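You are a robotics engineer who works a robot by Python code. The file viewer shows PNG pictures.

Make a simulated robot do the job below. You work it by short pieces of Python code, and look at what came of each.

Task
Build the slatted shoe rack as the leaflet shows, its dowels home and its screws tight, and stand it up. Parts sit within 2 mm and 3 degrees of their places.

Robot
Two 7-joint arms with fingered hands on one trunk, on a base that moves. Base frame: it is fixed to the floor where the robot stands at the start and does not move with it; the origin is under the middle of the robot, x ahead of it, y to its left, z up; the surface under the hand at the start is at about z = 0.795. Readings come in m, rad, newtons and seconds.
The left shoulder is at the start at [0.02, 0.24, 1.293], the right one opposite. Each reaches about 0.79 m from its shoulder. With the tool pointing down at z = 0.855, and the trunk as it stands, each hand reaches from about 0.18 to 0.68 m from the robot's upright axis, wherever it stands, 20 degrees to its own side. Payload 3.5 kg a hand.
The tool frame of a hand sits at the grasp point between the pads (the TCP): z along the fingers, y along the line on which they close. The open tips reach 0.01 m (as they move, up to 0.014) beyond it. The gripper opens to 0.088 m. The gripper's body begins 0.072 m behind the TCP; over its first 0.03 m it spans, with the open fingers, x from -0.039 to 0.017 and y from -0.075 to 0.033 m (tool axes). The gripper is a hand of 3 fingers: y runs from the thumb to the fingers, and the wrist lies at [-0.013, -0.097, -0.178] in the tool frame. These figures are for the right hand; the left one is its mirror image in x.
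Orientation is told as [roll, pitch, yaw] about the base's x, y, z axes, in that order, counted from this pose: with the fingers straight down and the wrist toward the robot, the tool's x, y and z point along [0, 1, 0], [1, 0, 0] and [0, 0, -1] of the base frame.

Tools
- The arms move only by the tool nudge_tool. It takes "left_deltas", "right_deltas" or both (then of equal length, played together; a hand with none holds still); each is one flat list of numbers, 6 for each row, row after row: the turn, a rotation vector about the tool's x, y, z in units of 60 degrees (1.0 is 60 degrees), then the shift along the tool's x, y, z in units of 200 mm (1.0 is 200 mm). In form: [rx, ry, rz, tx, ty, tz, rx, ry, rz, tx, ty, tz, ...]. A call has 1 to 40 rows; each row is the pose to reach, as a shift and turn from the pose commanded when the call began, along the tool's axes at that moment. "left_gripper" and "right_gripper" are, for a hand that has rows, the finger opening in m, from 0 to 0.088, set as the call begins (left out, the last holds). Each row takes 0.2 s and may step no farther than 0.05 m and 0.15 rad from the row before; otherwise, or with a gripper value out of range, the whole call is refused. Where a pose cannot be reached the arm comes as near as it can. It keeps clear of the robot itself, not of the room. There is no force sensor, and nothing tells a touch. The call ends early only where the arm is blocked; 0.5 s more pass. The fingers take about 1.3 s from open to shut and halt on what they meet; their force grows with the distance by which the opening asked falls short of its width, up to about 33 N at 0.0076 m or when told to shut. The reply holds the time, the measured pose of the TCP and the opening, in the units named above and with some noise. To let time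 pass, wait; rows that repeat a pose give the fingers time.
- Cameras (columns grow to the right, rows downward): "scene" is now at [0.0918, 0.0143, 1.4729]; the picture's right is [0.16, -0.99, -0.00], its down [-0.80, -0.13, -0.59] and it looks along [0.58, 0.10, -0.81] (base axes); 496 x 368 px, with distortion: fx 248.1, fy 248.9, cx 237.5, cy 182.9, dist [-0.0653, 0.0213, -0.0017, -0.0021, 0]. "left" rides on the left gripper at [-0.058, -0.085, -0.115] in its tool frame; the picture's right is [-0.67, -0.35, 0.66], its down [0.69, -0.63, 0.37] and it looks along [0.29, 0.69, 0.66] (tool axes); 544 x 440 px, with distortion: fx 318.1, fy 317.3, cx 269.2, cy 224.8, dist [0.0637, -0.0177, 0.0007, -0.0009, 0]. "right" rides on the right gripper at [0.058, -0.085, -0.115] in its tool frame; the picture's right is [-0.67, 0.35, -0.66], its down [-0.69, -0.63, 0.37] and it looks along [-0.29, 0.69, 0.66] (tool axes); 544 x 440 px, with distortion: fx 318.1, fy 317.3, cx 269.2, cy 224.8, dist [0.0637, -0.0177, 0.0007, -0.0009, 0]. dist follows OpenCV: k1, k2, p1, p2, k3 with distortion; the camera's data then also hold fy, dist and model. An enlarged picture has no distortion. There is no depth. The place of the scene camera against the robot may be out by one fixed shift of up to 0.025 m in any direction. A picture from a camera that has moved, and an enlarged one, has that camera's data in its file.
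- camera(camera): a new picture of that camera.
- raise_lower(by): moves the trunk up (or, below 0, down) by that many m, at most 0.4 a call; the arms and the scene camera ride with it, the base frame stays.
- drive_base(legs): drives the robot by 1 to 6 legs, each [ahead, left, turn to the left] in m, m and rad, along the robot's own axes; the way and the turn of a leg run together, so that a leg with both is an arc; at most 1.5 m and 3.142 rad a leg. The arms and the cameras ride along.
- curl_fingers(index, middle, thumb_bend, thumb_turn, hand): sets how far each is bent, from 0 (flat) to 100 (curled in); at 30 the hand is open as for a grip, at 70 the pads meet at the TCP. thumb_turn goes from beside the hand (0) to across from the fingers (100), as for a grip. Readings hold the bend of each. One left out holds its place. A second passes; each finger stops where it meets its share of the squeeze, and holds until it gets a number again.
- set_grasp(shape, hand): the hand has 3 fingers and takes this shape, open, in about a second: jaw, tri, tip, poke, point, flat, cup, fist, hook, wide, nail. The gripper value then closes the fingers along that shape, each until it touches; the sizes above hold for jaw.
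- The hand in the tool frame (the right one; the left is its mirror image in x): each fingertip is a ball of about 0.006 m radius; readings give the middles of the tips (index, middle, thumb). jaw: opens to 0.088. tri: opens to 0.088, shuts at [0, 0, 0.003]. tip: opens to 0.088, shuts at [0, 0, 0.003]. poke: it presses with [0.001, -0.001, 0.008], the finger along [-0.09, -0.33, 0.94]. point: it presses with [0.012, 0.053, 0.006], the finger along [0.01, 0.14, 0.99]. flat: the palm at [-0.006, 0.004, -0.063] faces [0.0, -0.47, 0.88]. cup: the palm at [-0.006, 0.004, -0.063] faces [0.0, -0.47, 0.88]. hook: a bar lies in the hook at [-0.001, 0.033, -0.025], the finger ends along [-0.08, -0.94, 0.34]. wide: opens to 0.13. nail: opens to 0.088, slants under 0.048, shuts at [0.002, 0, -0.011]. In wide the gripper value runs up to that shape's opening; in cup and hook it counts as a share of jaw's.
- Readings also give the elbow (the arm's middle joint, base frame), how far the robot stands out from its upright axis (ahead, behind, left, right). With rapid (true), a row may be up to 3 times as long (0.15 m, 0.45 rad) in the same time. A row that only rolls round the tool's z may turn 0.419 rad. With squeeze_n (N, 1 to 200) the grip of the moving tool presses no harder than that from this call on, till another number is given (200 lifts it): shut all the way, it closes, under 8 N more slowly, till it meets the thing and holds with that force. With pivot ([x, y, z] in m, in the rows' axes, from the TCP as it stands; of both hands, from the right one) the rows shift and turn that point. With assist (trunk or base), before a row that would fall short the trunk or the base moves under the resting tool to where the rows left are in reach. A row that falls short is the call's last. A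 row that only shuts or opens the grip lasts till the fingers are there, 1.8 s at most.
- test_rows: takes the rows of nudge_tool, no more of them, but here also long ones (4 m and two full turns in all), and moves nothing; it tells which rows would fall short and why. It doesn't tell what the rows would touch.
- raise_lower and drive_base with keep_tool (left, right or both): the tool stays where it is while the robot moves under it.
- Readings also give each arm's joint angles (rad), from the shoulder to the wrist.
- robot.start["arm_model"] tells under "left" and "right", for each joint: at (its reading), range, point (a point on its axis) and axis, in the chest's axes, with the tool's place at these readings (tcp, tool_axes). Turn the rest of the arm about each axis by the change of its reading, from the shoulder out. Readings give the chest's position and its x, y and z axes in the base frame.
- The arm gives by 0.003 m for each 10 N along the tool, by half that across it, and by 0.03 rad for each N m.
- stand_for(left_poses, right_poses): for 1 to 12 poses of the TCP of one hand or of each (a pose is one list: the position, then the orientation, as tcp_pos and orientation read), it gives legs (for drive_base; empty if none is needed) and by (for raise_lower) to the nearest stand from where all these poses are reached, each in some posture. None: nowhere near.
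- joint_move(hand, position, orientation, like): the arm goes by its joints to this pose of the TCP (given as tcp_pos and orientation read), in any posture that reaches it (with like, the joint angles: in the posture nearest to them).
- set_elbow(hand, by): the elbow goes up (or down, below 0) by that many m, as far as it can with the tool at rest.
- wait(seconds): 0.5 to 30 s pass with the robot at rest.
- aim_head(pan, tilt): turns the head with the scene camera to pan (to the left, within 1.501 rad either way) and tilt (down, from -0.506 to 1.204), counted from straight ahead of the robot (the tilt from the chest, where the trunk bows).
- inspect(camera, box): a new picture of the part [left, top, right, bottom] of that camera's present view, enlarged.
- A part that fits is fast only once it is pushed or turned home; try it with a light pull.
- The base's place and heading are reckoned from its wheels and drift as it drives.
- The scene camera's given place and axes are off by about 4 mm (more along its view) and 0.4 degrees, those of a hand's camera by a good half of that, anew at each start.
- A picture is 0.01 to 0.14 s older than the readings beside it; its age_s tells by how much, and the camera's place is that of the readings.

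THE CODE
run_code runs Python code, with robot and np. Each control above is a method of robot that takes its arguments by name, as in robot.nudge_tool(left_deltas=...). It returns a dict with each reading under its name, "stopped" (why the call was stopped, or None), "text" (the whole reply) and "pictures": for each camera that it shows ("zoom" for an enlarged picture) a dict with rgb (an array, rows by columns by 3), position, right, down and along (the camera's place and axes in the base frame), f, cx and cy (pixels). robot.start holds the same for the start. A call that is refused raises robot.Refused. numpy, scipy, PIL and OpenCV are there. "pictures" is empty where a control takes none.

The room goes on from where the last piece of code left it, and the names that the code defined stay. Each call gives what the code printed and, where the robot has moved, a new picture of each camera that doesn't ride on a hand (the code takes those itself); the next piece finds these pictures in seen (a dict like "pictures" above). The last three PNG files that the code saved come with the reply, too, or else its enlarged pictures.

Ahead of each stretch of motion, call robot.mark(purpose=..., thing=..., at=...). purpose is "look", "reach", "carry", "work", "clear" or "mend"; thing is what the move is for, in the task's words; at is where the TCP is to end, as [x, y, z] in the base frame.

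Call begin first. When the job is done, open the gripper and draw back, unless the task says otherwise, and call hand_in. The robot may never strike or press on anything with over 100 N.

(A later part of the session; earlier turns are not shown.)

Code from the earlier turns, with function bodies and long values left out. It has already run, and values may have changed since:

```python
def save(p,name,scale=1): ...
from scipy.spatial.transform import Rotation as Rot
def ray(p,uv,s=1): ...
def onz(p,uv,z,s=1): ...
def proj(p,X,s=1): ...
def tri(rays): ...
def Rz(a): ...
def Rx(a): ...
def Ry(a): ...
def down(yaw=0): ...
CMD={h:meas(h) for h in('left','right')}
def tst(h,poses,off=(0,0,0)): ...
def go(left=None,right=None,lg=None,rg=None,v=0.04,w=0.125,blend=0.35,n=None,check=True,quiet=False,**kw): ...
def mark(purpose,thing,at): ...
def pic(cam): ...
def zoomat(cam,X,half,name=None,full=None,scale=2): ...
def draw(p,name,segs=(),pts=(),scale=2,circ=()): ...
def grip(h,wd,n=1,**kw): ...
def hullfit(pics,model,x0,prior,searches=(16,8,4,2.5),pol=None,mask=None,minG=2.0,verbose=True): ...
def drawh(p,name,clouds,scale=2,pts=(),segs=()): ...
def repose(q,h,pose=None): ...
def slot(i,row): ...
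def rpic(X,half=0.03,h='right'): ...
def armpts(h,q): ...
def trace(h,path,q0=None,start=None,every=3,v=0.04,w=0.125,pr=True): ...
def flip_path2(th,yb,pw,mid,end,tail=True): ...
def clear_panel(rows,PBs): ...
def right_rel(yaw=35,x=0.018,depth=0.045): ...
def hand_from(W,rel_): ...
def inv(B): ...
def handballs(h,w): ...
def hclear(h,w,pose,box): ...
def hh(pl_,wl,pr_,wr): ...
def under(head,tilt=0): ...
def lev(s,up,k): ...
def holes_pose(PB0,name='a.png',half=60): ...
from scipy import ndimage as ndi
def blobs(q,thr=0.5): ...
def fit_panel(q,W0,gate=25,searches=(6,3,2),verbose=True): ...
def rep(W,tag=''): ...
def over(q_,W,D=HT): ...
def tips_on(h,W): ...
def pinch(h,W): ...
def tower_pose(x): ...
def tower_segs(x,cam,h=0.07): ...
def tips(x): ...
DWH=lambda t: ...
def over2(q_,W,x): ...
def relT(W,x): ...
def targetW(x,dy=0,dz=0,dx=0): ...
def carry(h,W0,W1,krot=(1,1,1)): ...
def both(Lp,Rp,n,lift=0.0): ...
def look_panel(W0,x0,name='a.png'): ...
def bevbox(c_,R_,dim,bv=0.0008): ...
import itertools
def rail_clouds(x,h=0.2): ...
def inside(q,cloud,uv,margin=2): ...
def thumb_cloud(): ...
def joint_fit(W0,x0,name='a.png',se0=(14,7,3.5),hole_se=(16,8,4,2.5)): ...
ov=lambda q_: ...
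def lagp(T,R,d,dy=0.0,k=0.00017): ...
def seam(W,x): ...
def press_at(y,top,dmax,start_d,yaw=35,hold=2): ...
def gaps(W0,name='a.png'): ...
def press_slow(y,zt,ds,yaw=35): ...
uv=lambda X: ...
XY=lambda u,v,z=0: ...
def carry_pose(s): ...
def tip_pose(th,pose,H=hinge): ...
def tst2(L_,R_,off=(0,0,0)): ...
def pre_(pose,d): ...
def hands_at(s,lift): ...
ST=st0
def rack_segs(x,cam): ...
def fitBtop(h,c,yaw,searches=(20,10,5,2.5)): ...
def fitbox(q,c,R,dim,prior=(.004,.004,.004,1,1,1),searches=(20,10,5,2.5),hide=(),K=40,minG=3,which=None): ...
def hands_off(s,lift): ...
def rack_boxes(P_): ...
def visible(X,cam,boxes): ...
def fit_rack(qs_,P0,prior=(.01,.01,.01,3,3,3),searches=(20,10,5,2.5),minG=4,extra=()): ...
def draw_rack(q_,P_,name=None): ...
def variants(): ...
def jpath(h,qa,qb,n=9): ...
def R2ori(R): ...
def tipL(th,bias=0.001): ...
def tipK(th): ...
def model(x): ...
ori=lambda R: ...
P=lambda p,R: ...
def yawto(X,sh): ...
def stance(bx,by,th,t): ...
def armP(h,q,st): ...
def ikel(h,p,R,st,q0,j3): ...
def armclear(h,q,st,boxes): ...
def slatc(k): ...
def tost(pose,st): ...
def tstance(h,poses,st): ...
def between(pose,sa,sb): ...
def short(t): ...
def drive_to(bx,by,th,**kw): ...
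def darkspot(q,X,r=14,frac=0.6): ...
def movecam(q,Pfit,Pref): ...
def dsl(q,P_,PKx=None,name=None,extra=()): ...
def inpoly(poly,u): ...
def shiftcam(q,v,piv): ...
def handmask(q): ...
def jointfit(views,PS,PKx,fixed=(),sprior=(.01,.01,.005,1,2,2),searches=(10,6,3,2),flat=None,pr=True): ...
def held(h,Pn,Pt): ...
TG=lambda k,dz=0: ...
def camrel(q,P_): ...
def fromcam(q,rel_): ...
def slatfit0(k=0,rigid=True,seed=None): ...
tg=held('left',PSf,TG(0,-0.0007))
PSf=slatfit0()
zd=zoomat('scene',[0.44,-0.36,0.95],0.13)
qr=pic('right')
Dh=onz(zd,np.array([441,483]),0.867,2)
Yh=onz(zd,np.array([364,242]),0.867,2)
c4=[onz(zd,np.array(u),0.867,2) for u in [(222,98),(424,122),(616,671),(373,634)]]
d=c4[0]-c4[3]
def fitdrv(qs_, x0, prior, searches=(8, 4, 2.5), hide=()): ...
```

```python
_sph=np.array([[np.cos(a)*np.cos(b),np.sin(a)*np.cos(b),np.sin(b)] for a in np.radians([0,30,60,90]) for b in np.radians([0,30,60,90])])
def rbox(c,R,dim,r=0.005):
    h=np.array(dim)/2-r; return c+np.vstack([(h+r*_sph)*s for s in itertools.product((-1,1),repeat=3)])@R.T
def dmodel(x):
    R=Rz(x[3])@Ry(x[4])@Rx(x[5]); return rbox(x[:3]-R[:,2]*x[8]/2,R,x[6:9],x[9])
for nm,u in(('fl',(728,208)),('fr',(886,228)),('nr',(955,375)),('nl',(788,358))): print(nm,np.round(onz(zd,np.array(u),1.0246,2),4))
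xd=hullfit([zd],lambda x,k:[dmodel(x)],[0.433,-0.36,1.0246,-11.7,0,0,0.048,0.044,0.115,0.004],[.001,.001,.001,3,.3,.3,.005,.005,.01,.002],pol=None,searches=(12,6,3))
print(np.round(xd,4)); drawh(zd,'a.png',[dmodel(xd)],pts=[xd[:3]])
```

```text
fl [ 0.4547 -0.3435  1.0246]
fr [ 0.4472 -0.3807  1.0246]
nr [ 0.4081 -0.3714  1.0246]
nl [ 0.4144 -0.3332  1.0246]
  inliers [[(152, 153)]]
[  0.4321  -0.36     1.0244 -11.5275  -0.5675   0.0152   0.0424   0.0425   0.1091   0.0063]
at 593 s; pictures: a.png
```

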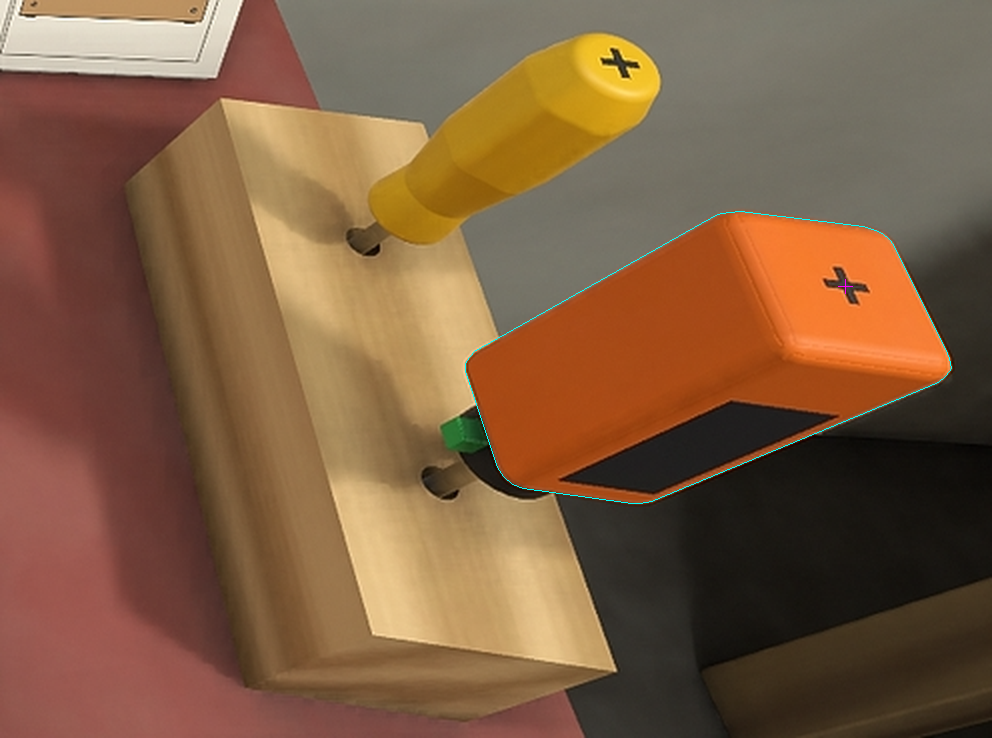

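```python
Rd=down(-11.5); pd_=np.array([0.4325,-0.36,0.982])
mark('reach','cordless screwdriver',pd_)
go(right=[(pd_+[0.01,0,0.11],Rd),(pd_+[0,0,0.062],Rd)],rg=0.066)
print(np.round(ST['right_joint angles'],2))
qr=pic('right'); drawh(qr,'a.png',[dmodel(xd)],pts=[xd[:3],Dh,Yh]); zd2=zoomat('scene',[0.44,-0.36,1.0],0.13,'b.png')
```

```text
right pos [ 0.4307 -0.3593  1.0443] err mm [-1.8  0.7  0.3] rot err deg [-0.01 -0.06  0.27] w 0.0648 t 595.1
[-0.08  1.92 -0.38  2.21  1.03 -0.6   1.24]
at 595 s; pictures: scene, a.png, b.png
```

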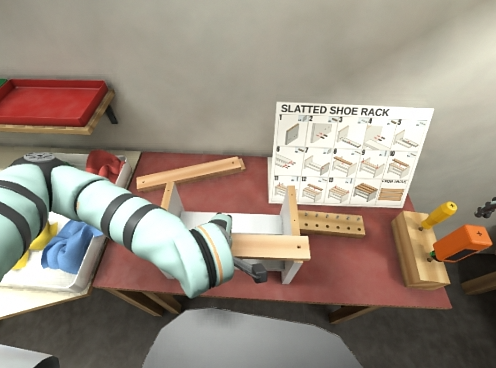

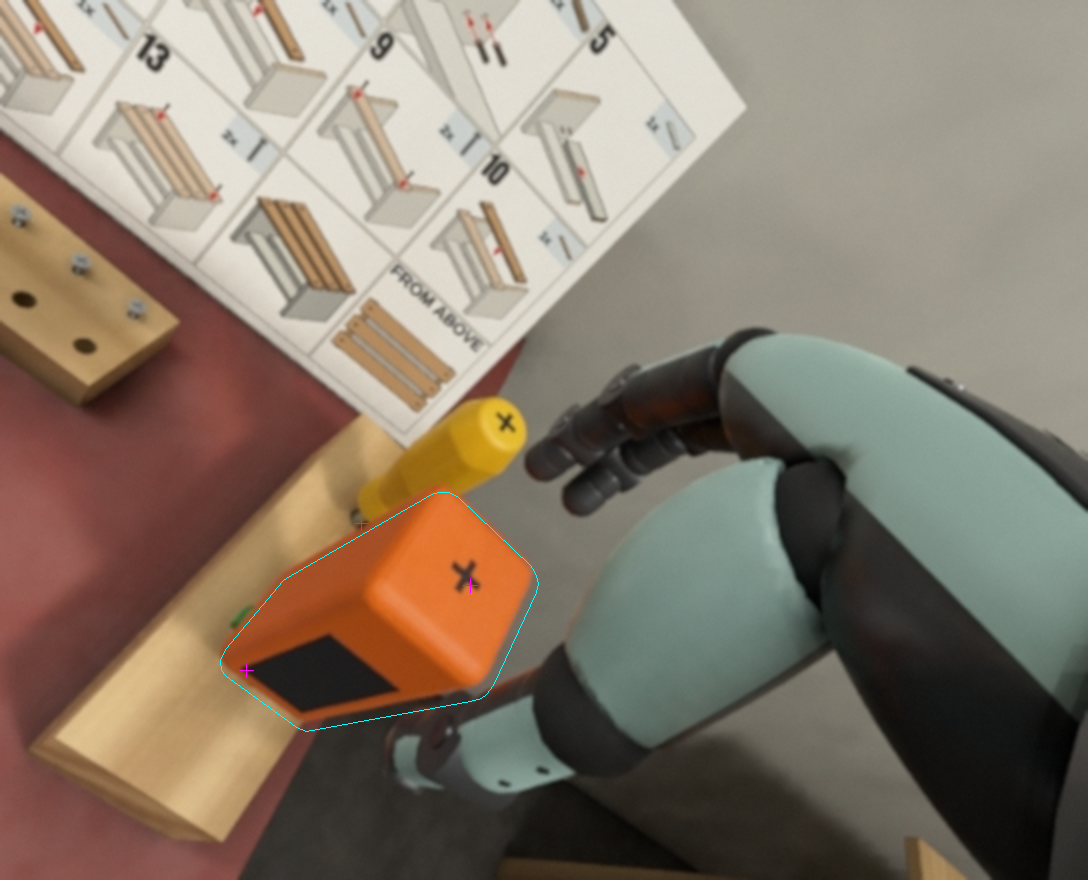

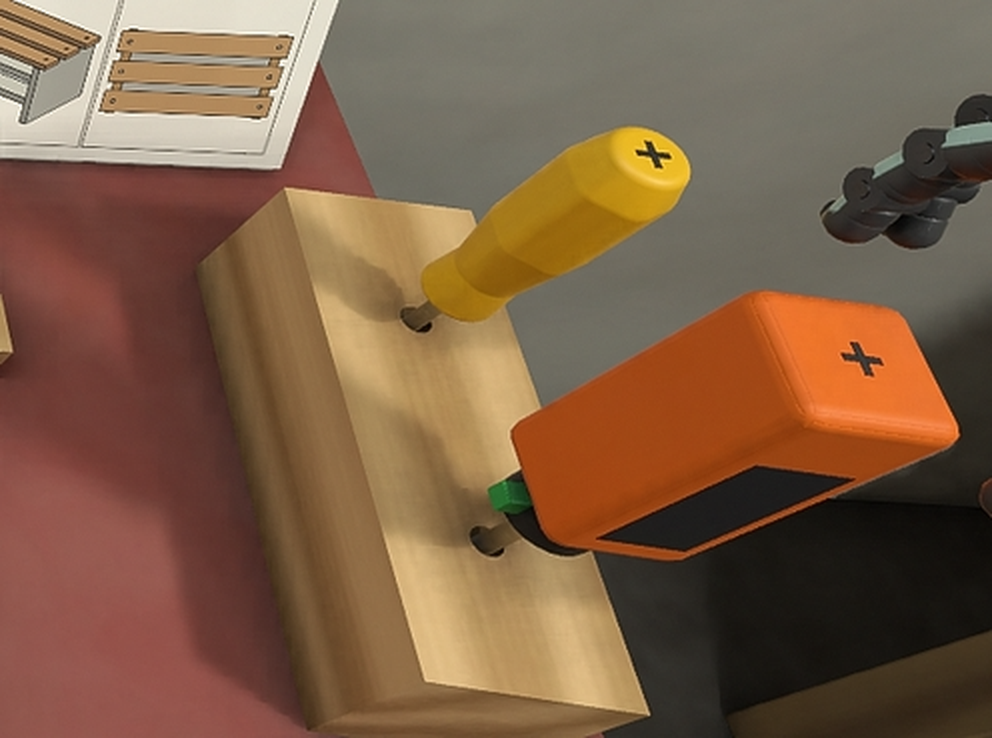

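```python
qz=rpic(xd[:3]-[0,0,0.04],0.065)
xd2=hullfit([qz],lambda x,k:[dmodel(x)],xd+np.r_[0.001,0.003,0,0,0,0,0,0,0,0],[.004,.004,.003,3,.5,.5,.0002,.0002,.0005,.0005],searches=(16,8,4,2.5))
print(np.round(xd2,4)); drawh(qz,'a.png',[dmodel(xd2)],pts=[xd2[:3]])
print(np.round(armpts('right',np.array(ST['right_joint angles'])),2))
qe,rows=trace('right',[(pd_,Rd)],every=1); print(tst('right',[(pd_,Rd),(pd_+[0,0,0.1],Rd)]))
print(ST['right_fingertips'])
```

```text
inliers [[(257, 259)]]
[  0.4386  -0.3617   1.0221 -11.7874  -0.4266   0.2077   0.0423   0.0425   0.1091   0.0062]
[[ 0.15 -0.05  1.29]
 [ 0.13 -0.12  1.29]
 [ 0.11 -0.2   1.32]
 [ 0.1  -0.41  1.38]
 [ 0.18 -0.41  1.33]
 [ 0.33 -0.35  1.22]
 [ 0.36 -0.36  1.18]]
0 [ 0.432 -0.36   1.033] [-0.07  1.82 -0.37  2.19  1.06 -0.67  1.18] elbow [ 0.09 -0.41  1.35] 
1 [ 0.432 -0.36   1.011] [-0.06  1.72 -0.4   2.16  1.01 -0.72  1.17] elbow [ 0.09 -0.42  1.32] 
2 [ 0.432 -0.36   0.991] [-0.05  1.64 -0.42  2.13  0.96 -0.74  1.15] elbow [ 0.09 -0.42  1.3 ] 
3 [ 0.432 -0.36   0.982] [-0.05  1.61 -0.43  2.12  0.94 -0.75  1.15] elbow [ 0.09 -0.42  1.29] 
max joint step 0.1
every row is in reach
[[0.0056, 0.0393, 0.003], [-0.0098, 0.0392, 0.0031], [0.0003, -0.0408, 0.0017]]
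at 595 s; pictures: scene, a.png
```

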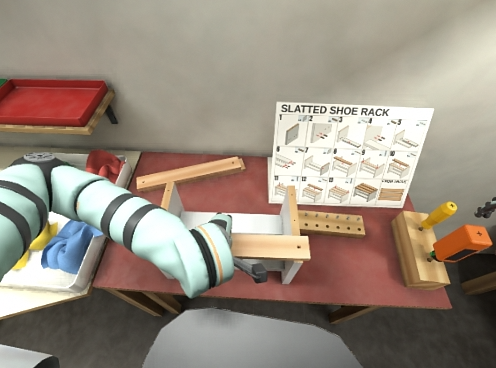

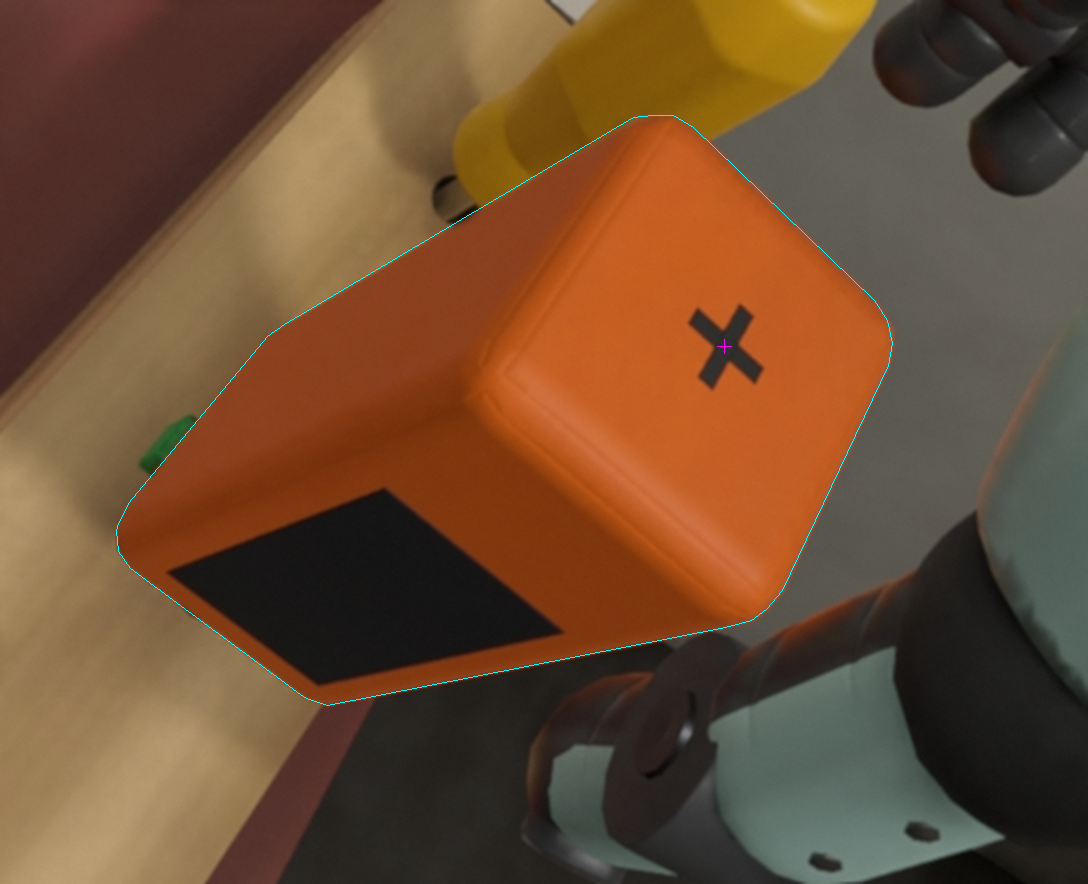

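```python
Rd=down(-11.7); pd_=np.array([0.4378,-0.3613,0.981])+Rd[:,0]*0.001
go(right=[(pd_+[0,0,0.045],Rd),(pd_,Rd)],v=0.02)
qz=rpic(xd2[:3]-[0,0,0.05],0.075); drawh(qz,'a.png',[dmodel(xd2)],pts=[xd2[:3]]); zoomat('scene',[0.44,-0.36,0.98],0.13,'b.png')
```

```text
right pos [ 0.4367 -0.359   0.9808] err mm [-1.3  1.3 -0.2] rot err deg [ 0.03 -0.12 -0.16] w 0.0648 t 596.6
at 597 s; pictures: scene, a.png, b.png
```

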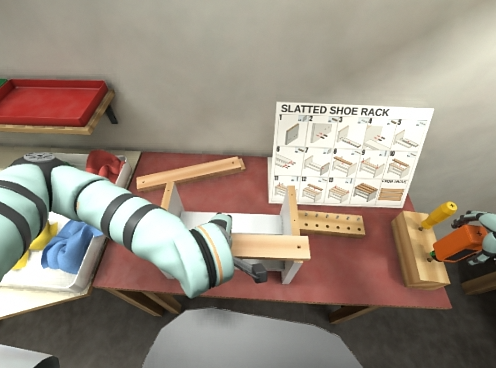

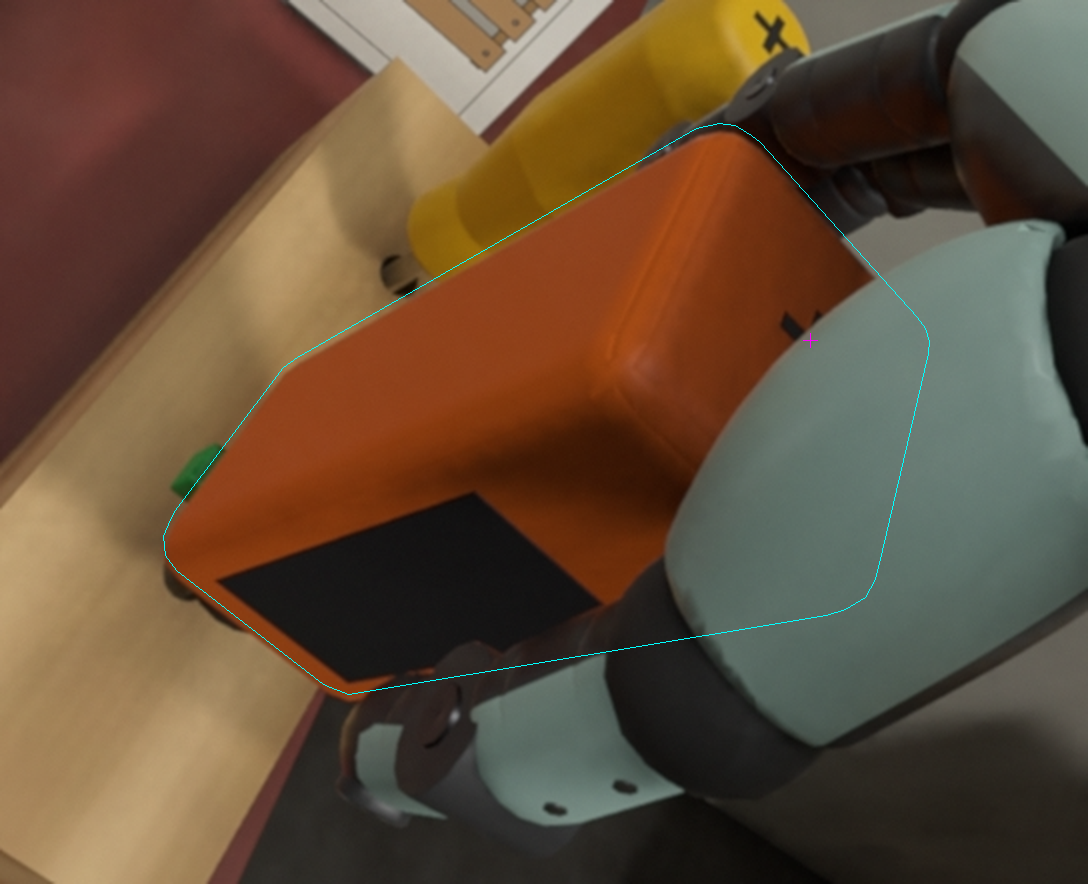

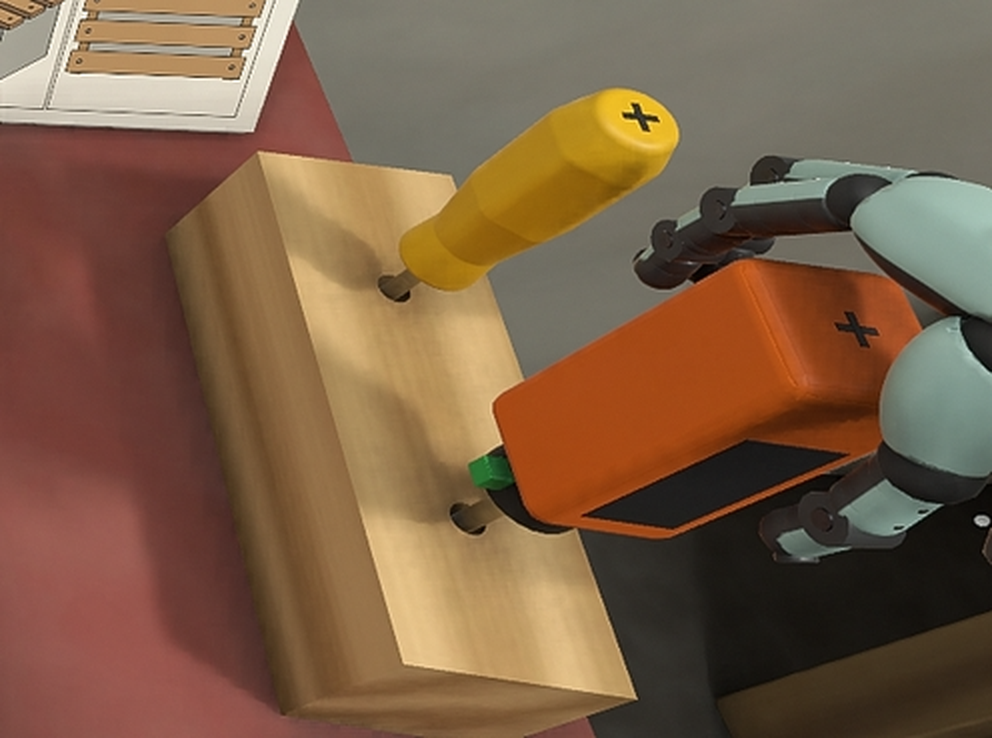

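```python
def orange_mask(q):
    g=q['rgb'].astype(float); m=(g[...,0]>1.9*g[...,1])&(g[...,1]>1.8*g[...,2])&(g[...,0]>60); return m
def fitdriver(qz,x0,prior=(.004,.004,.003,3,1,1),searches=(12,6,3),h='right'):
    m=handmask(qz); hp=np.array([(1088,880),(520,880),(405,700),(415,660),(470,640),(560,640),(585,560),(680,480),(560,545),(530,505),(490,500),(520,440),(620,365),(740,320),(1088,420)])/2
    qf=pic(h); qf=repose(qf,h)
    def mask(k,u,n):
        o,d=ray(qz,u); uf=proj(qf,o+d*0.2)[0]; return not m[int(u[1]),int(u[0])] and not inpoly(hp,uf)
    x=hullfit([qz],lambda x,k:[dmodel(np.r_[x,DD_])],x0[:6],prior,searches=searches,mask=mask); return np.r_[x,DD_]
DD_=np.array([0.0424,0.0425,0.1091,0.0062])
xd3=fitdriver(qz,xd2); print(np.round(xd3,4)); drawh(qz,'a.png',[dmodel(xd3)],pts=[xd3[:3]])
print('in tool',np.round(CMD['right'][1].T@(xd3[:3]-CMD['right'][0]),4))
```

```text
inliers [[(69, 101)]]
[ 0.4398 -0.3639  1.0015 -6.4067 -2.7939 -1.4432  0.0424  0.0425  0.1091  0.0062]
in tool [-0.0032  0.0025 -0.0205]
at 597 s; pictures: a.png
```

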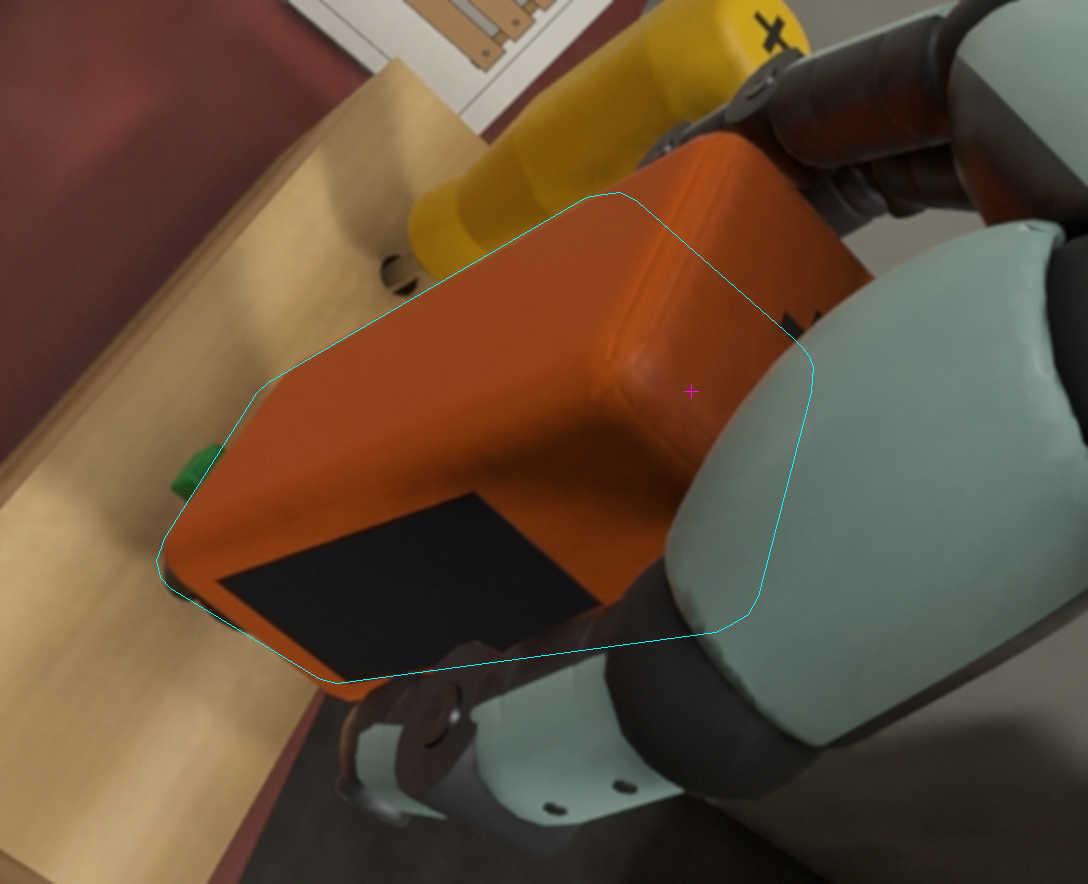

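```python
def dframe(x): return x[:3],Rz(x[3])@Ry(x[4])@Rx(x[5])
c_,R_=dframe(xd); L_=[]
for u in [(560,480),(734,401),(838,415),(655,493)]:
    o,d=ray(zd,np.array(u),2); ol,dl=R_.T@(o-c_),R_.T@d; s=(-0.0215-ol[0])/dl[0]; L_.append(ol+s*dl)
print(np.round(L_,4))
PAD=np.array([[-0.0215,s*0.0148,z] for s in(-1,1) for z in(-0.0218,-0.0935)])
THP=np.array([(1088,880),(520,880),(400,700),(412,655),(470,632),(555,632),(578,555),(675,472),(780,448),(900,440),(1088,420)])/2
def fitdriver(qz,x0,prior=(.004,.004,.003,3,1,1),searches=(10,5,3),h='right'):
    qf=repose(pic(h),h); om=ndi.binary_dilation(orange_mask(qz),iterations=3)
    def mask(k,u,n):
        o,d=ray(qz,u); uf=proj(qf,o+d*0.2)[0]; ui=np.clip(u.astype(int),0,[om.shape[1]-1,om.shape[0]-1]); return om[ui[1],ui[0]] and not inpoly(THP,uf)
    def model(x,k): c_,R_=dframe(x); return [dmodel(np.r_[x,DD_]),c_+PAD@R_.T]
    x=hullfit([qz],model,x0[:6],prior,searches=searches,mask=mask); drawh(qz,'a.png',model(x,0),pts=[x[:3]]); return np.r_[x,DD_]
```

```text
[[-0.0215  0.0131 -0.094 ]
 [-0.0215  0.0132 -0.0292]
 [-0.0215 -0.0117 -0.0291]
 [-0.0215 -0.0123 -0.0937]]
at 597 s; pictures: none, as the robot has not moved
```

```python
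PAD=np.array([[-0.0215,s*0.0126,z] for s in(-1,1) for z in(-0.0291,-0.0938)])
xd3=fitdriver(qz,xd2+np.r_[-0.001,0,0,0,0,0,0,0,0,0]); print(np.round(xd3,4))
print('in tool',np.round(CMD['right'][1].T@(xd3[:3]-CMD['right'][0]),4))
```

```text
inliers [[(128, 134), (67, 67)]]
[  0.437   -0.3613   1.0223 -12.5935  -0.891   -0.131    0.0424   0.0425   0.1091   0.0062]
in tool [-0.0012 -0.0008 -0.0413]
at 597 s; pictures: a.png
```

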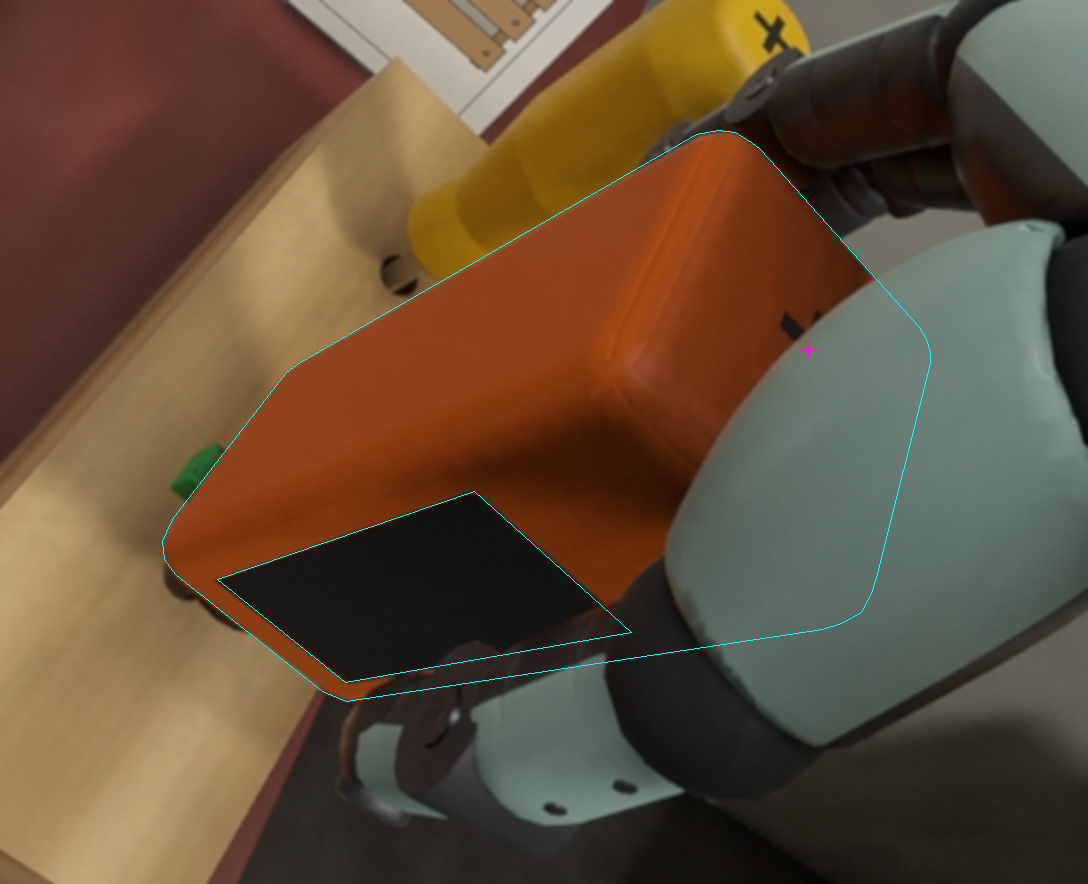

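```python
grip('right',0.034,n=2)
qz=rpic(xd2[:3]-[0,0,0.05],0.075); xd4=fitdriver(qz,xd3); print(np.round(xd4,4)); zoomat('scene',[0.44,-0.36,0.98],0.13,'b.png')
```

```text
right pos [ 0.4367 -0.359   0.9812] err mm [-1.3  1.3  0.2] rot err deg [ 0.03 -0.12 -0.16] w 0.0333 t 598.1
[[0.0049, 0.0244, 0.0028], [-0.0101, 0.0258, 0.0037], [0.0001, -0.0238, 0.0023]] [53.0, 52.0, 55.0, 100.0]
  inliers [[(116, 122), (60, 61)]]
[  0.4359  -0.3614   1.022  -12.8168  -1.2061  -0.0164   0.0424   0.0425   0.1091   0.0062]
at 598 s; pictures: scene, a.png, b.png
```

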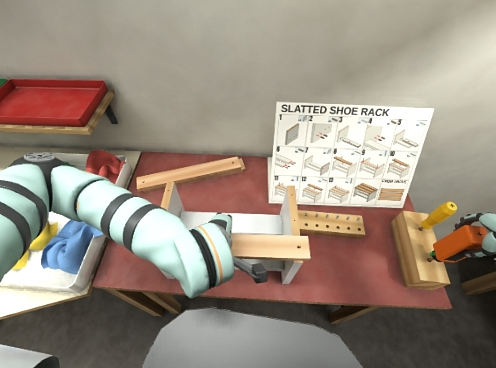

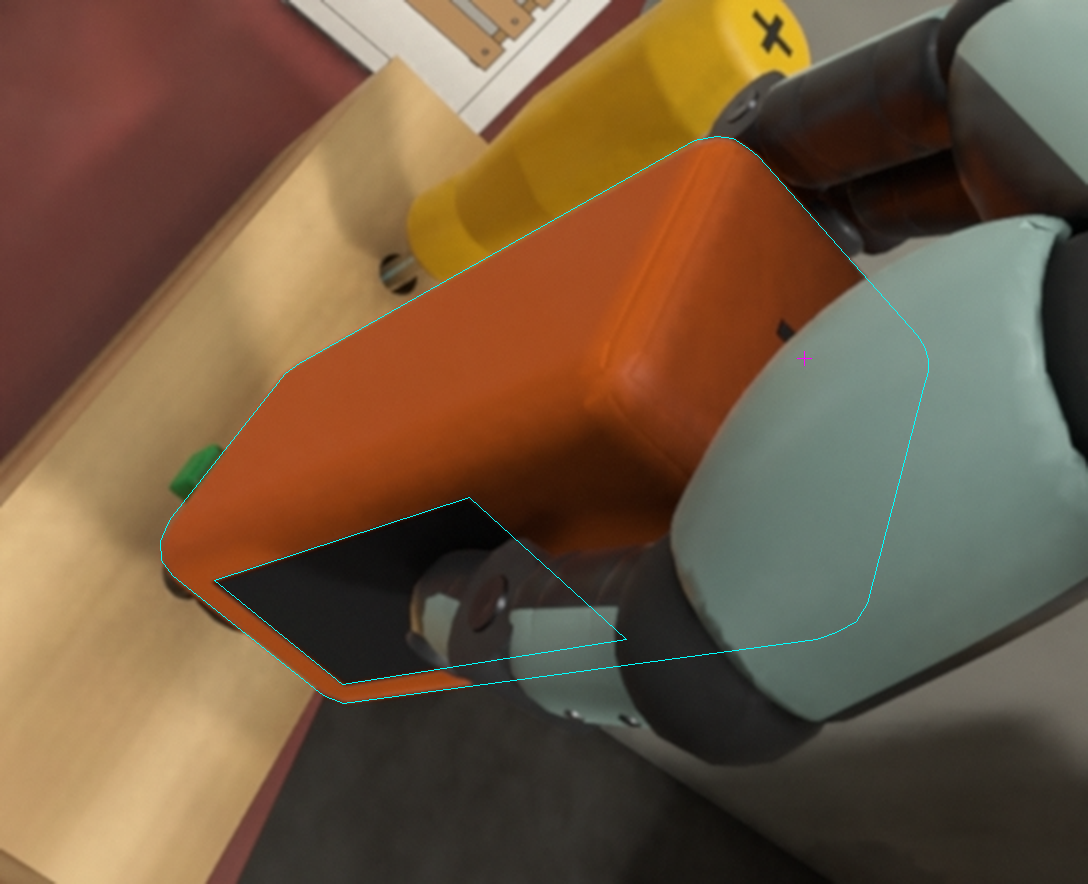

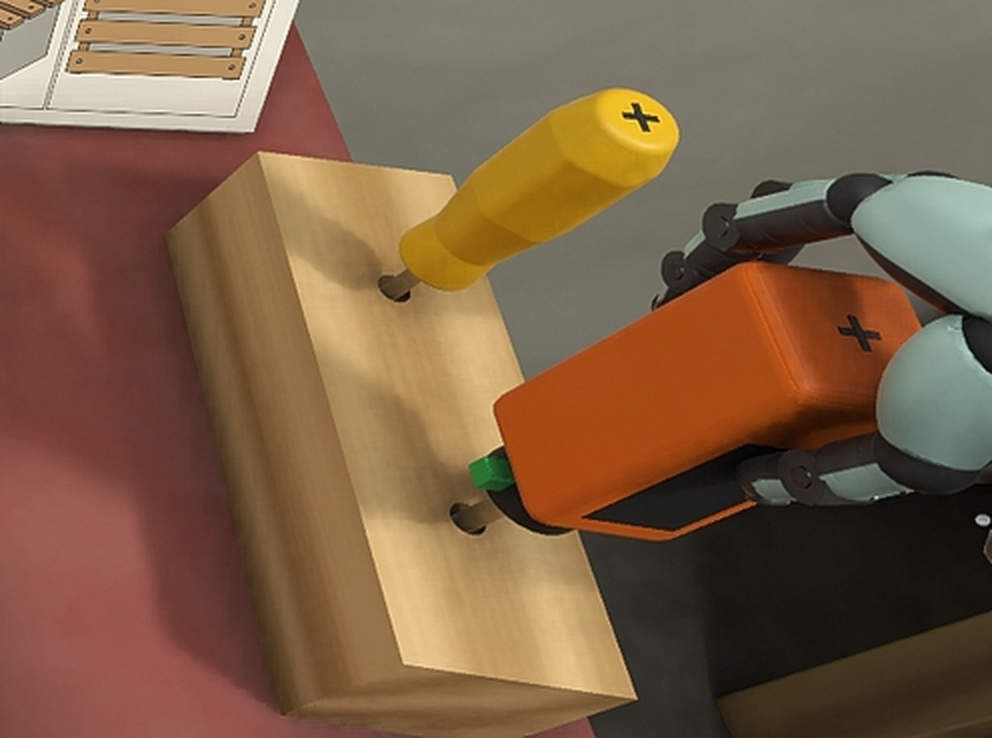

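```python
DRV_HOME=CMD['right']
mark('carry','cordless screwdriver',pd_+[0,0,0.085])
go(right=[(pd_+[0,0,0.085],Rd)],v=0.018)
print(ST['right_fingertips'],np.round(ST['right_joint angles'],2))
qz=rpic(xd2[:3]+[0,0,0.085-0.08],0.1); xd5=fitdriver(qz,xd4+np.r_[0,0,0.085,np.zeros(7)]); print(np.round(xd5,4)); zb=zoomat('scene',[0.433,-0.36,0.95],0.09,'b.png')
qt=rpic([0.437,-0.361,0.94],0.035); save(qt,'c.png',2)
```

```text
right pos [ 0.4359 -0.3595  1.0679] err mm [-2.1  0.8  1.9] rot err deg [ 0.03 -0.12 -0.16] w 0.0357 t 600.0
[[0.0057, 0.0254, 0.0043], [-0.0088, 0.0247, 0.0029], [-0.0003, -0.0252, 0.0022]] [-0.06  2.   -0.37  2.22  1.13 -0.57  1.21]
  inliers [[(115, 123), (50, 53)]]
[  0.4359  -0.362    1.1056 -12.6277  -0.672    0.4697   0.0424   0.0425   0.1091   0.0062]
at 600 s; pictures: scene, a.png, b.png, c.png
```

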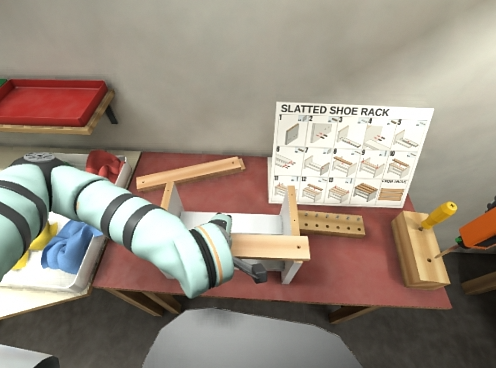

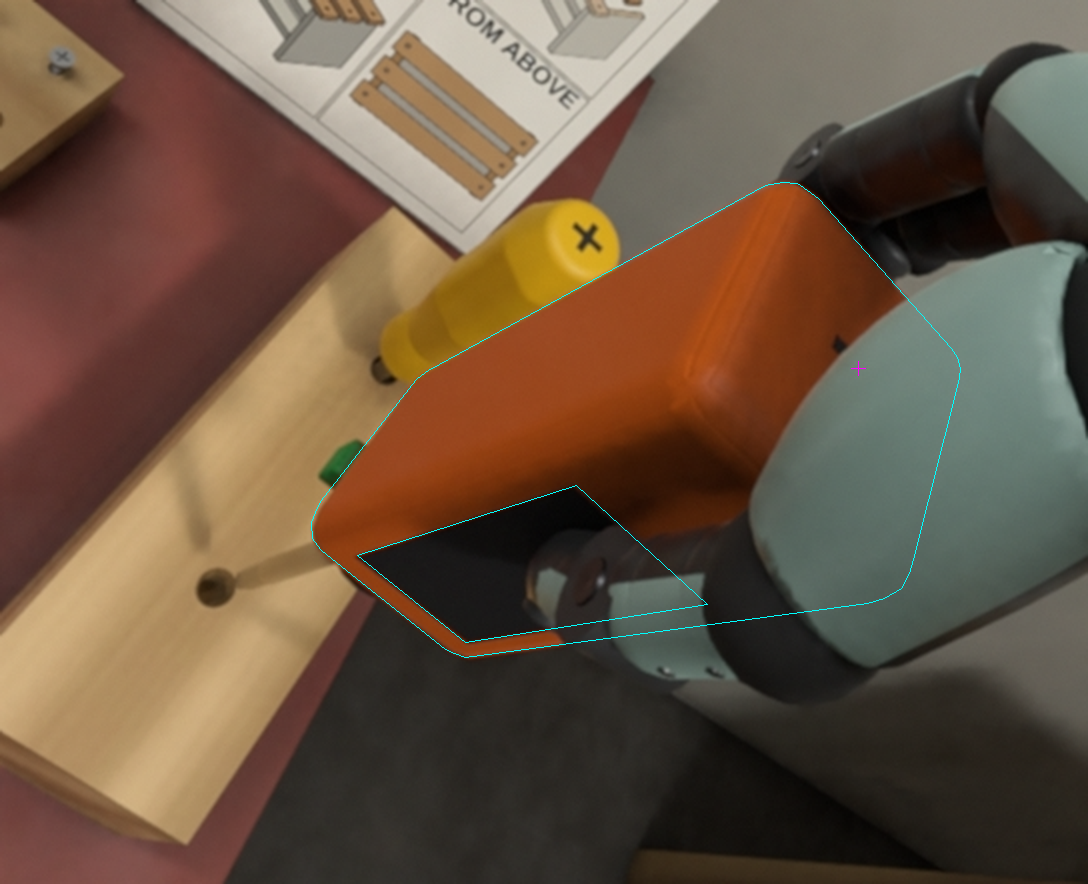

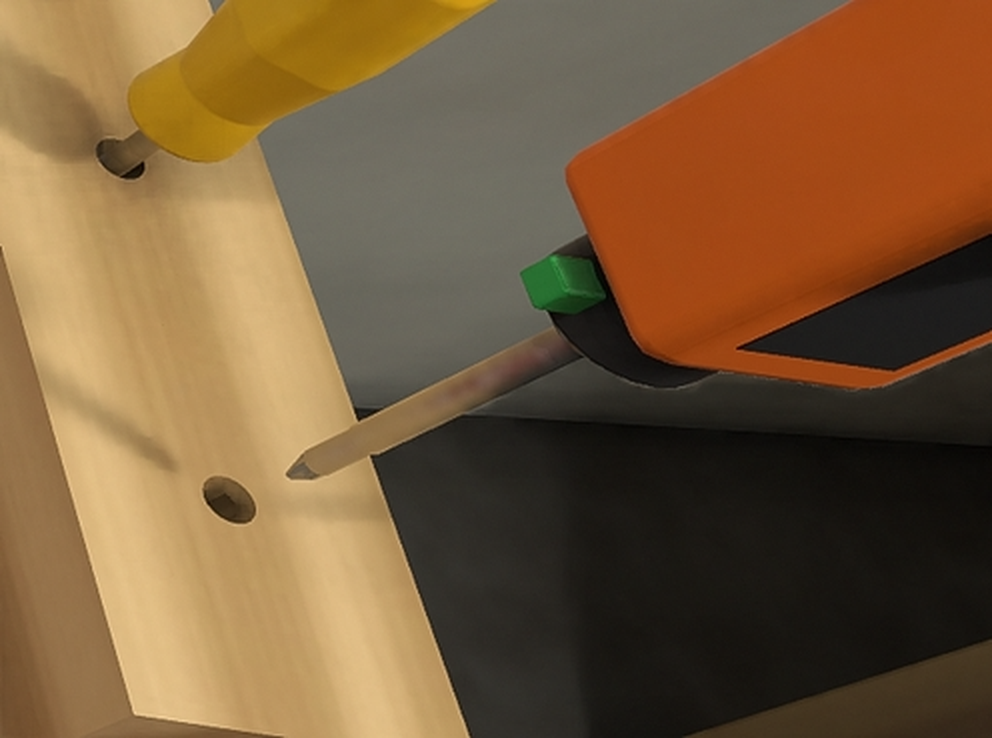

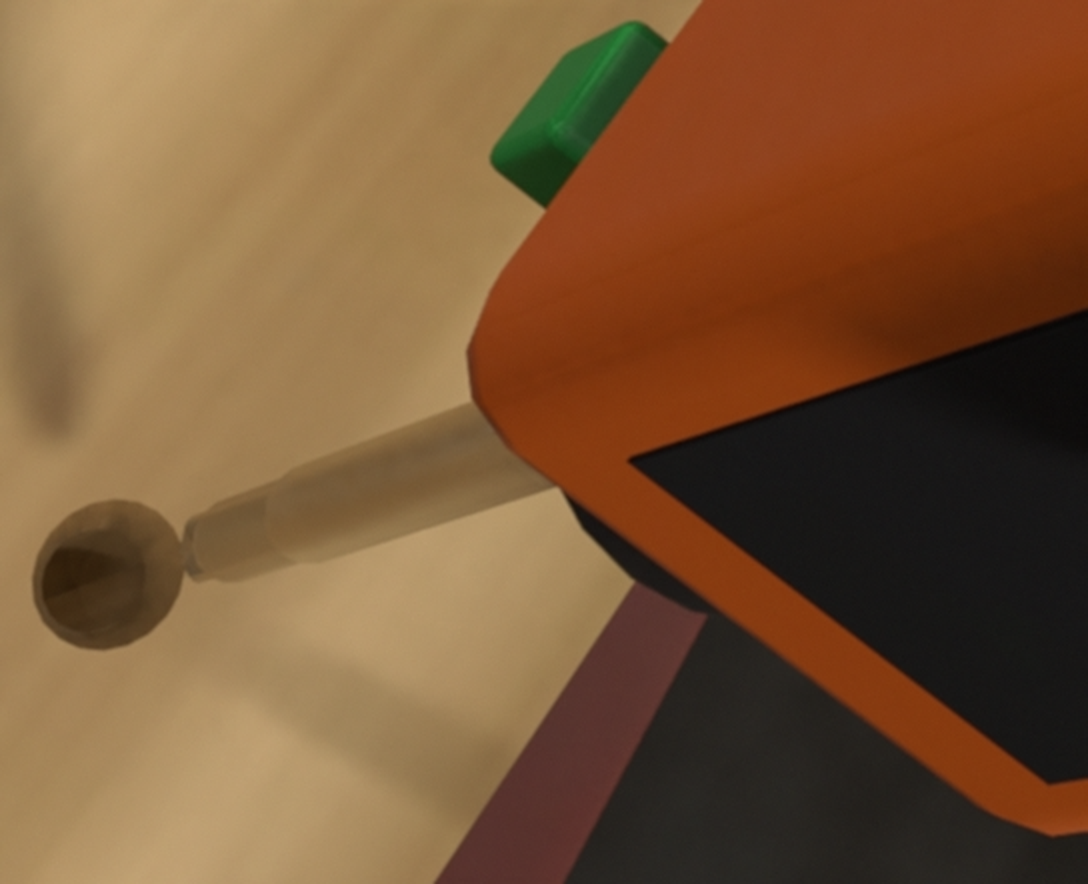

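```python
c_,R_=dframe(xd5); ax=-R_[:,2]
print('scene tip',tri([ray(zb,np.array([285,474]),2),(np.array([0.4325,-0.36,1.0]),np.array([0,0,1.]))]))
print('right tip',tri([ray(qt,np.array([186,551]),2),(c_,ax)]))
zk=zoomat('scene',slot(3.5,1),0.1); save(zk,'a.png',2)
zk2=zoomat('scene',slot(1.5,1),0.03); save(zk2,'b.png',2)
```

```text
scene tip (array([ 0.4329, -0.3599,  0.8854]), [0.0003930887154624743, 0.00039308871546243706])
right tip (array([ 0.439 , -0.3607,  0.8806]), [0.000103179111588241, 0.00010317911158817208])
at 600 s; pictures: a.png, b.png
```

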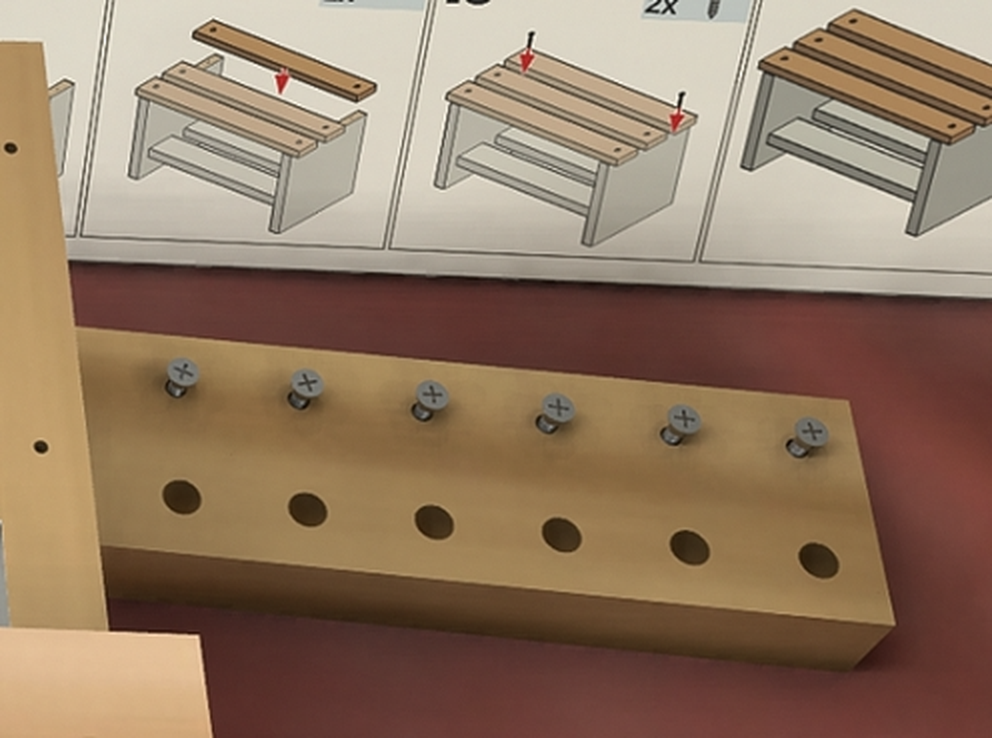

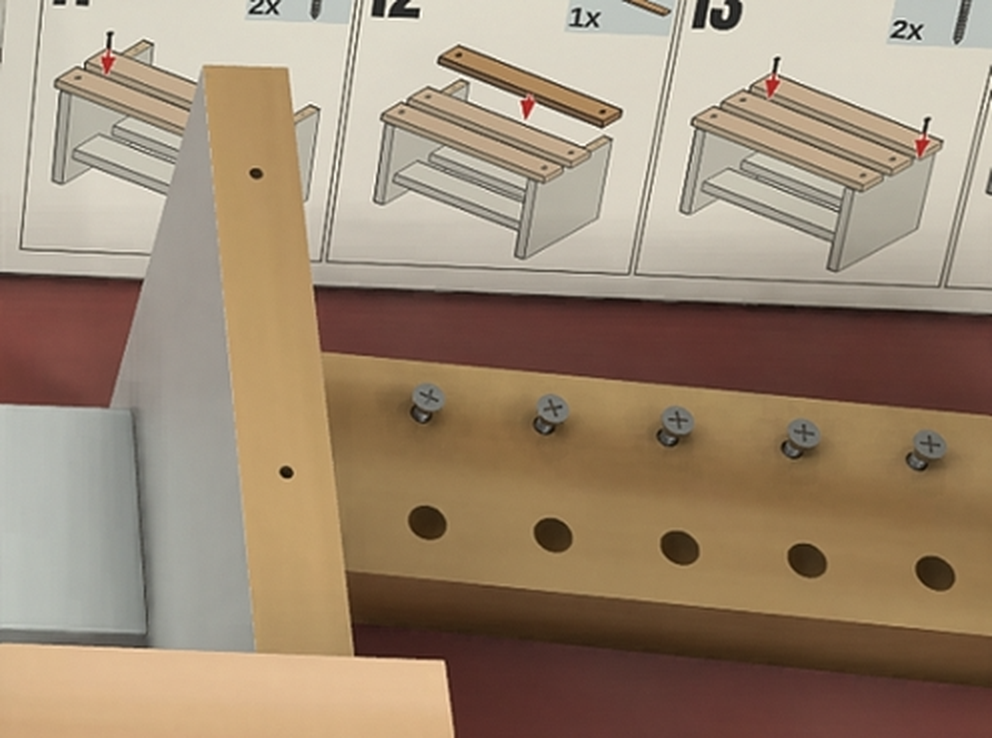

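```python
SH=[onz(zk,np.array(u),0.8305,2) for u in [(182,372),(307,383),(432,394),(558,407),(684,419),(812,432)]]; print(np.round(SH,4))
pR,RR=CMD['right']; tipW=c_+ax*0.2235; TIP=RR.T@(tipW-pR); AX=RR.T@ax; print('tip in tool',TIP,AX)
def drvpose(tip,yaw,TIPx=None):
    """hand pose that puts the bit's tip at tip, the bit straight down"""
    R=down(yaw); a=R@AX; v=np.cross(a,[0,0,-1.]); R=Rot.from_rotvec(v).as_matrix()@R
    return (np.array(tip)-R@(TIP if TIPx is None else TIPx),R)
off=np.array([0.003,0,0])
g1=drvpose(SH[0]+off+[0,0,0.012],15)
path=[drvpose([0.45,-0.29,0.888],-5),drvpose([0.58,-0.12,0.875],12),g1]
qe,rows=trace('right',path,every=3)
mark('reach','screw',g1[0])
go(right=path,v=0.035); print(np.round(ST['right_joint angles'],2))
zk=zoomat('scene',SH[0],0.03,'a.png'); qt=rpic(SH[0],0.03); draw(qt,'b.png',pts=[CMD['right'][0]+CMD['right'][1]@TIP,SH[0]+off])
```

```text
[[ 0.6023 -0.0876  0.8305]
 [ 0.5977 -0.1178  0.8305]
 [ 0.5931 -0.1479  0.8305]
 [ 0.588  -0.1779  0.8305]
 [ 0.5831 -0.2078  0.8305]
 [ 0.578  -0.2379  0.8305]]
tip in tool [-0.0003  0.001   0.1839] [0.008  0.0119 0.9999]
0 [ 0.44  -0.348  1.067] [-0.05  1.91 -0.31  2.23  1.19 -0.69  1.16] elbow [ 0.1  -0.41  1.38] 
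3 [ 0.477 -0.254  1.069] [ 0.34  1.45 -0.43  2.33  1.31 -1.29  1.19] elbow [ 0.14 -0.42  1.26] 
6 [ 0.547 -0.163  1.062] [ 0.69  1.06 -0.68  2.18  1.3  -1.55  1.21] elbow [ 0.25 -0.39  1.19] 
9 [ 0.601 -0.092  1.033] [ 0.81  0.78 -0.81  1.95  1.2  -1.53  1.11] elbow [ 0.32 -0.33  1.16] 
10 [ 0.606 -0.086  1.026] [ 0.81  0.76 -0.82  1.93  1.18 -1.52  1.09] elbow [ 0.32 -0.32  1.16] 
max joint step 0.25
right pos [ 0.6048 -0.0836  1.0261] err mm [-1.2  2.  -0.2] rot err deg [ 0.03 -0.1  -0.04] w 0.0364 t 603.1
[ 0.82  0.78 -0.84  1.95  1.18 -1.51  1.12]
at 603 s; pictures: scene, a.png, b.png
```

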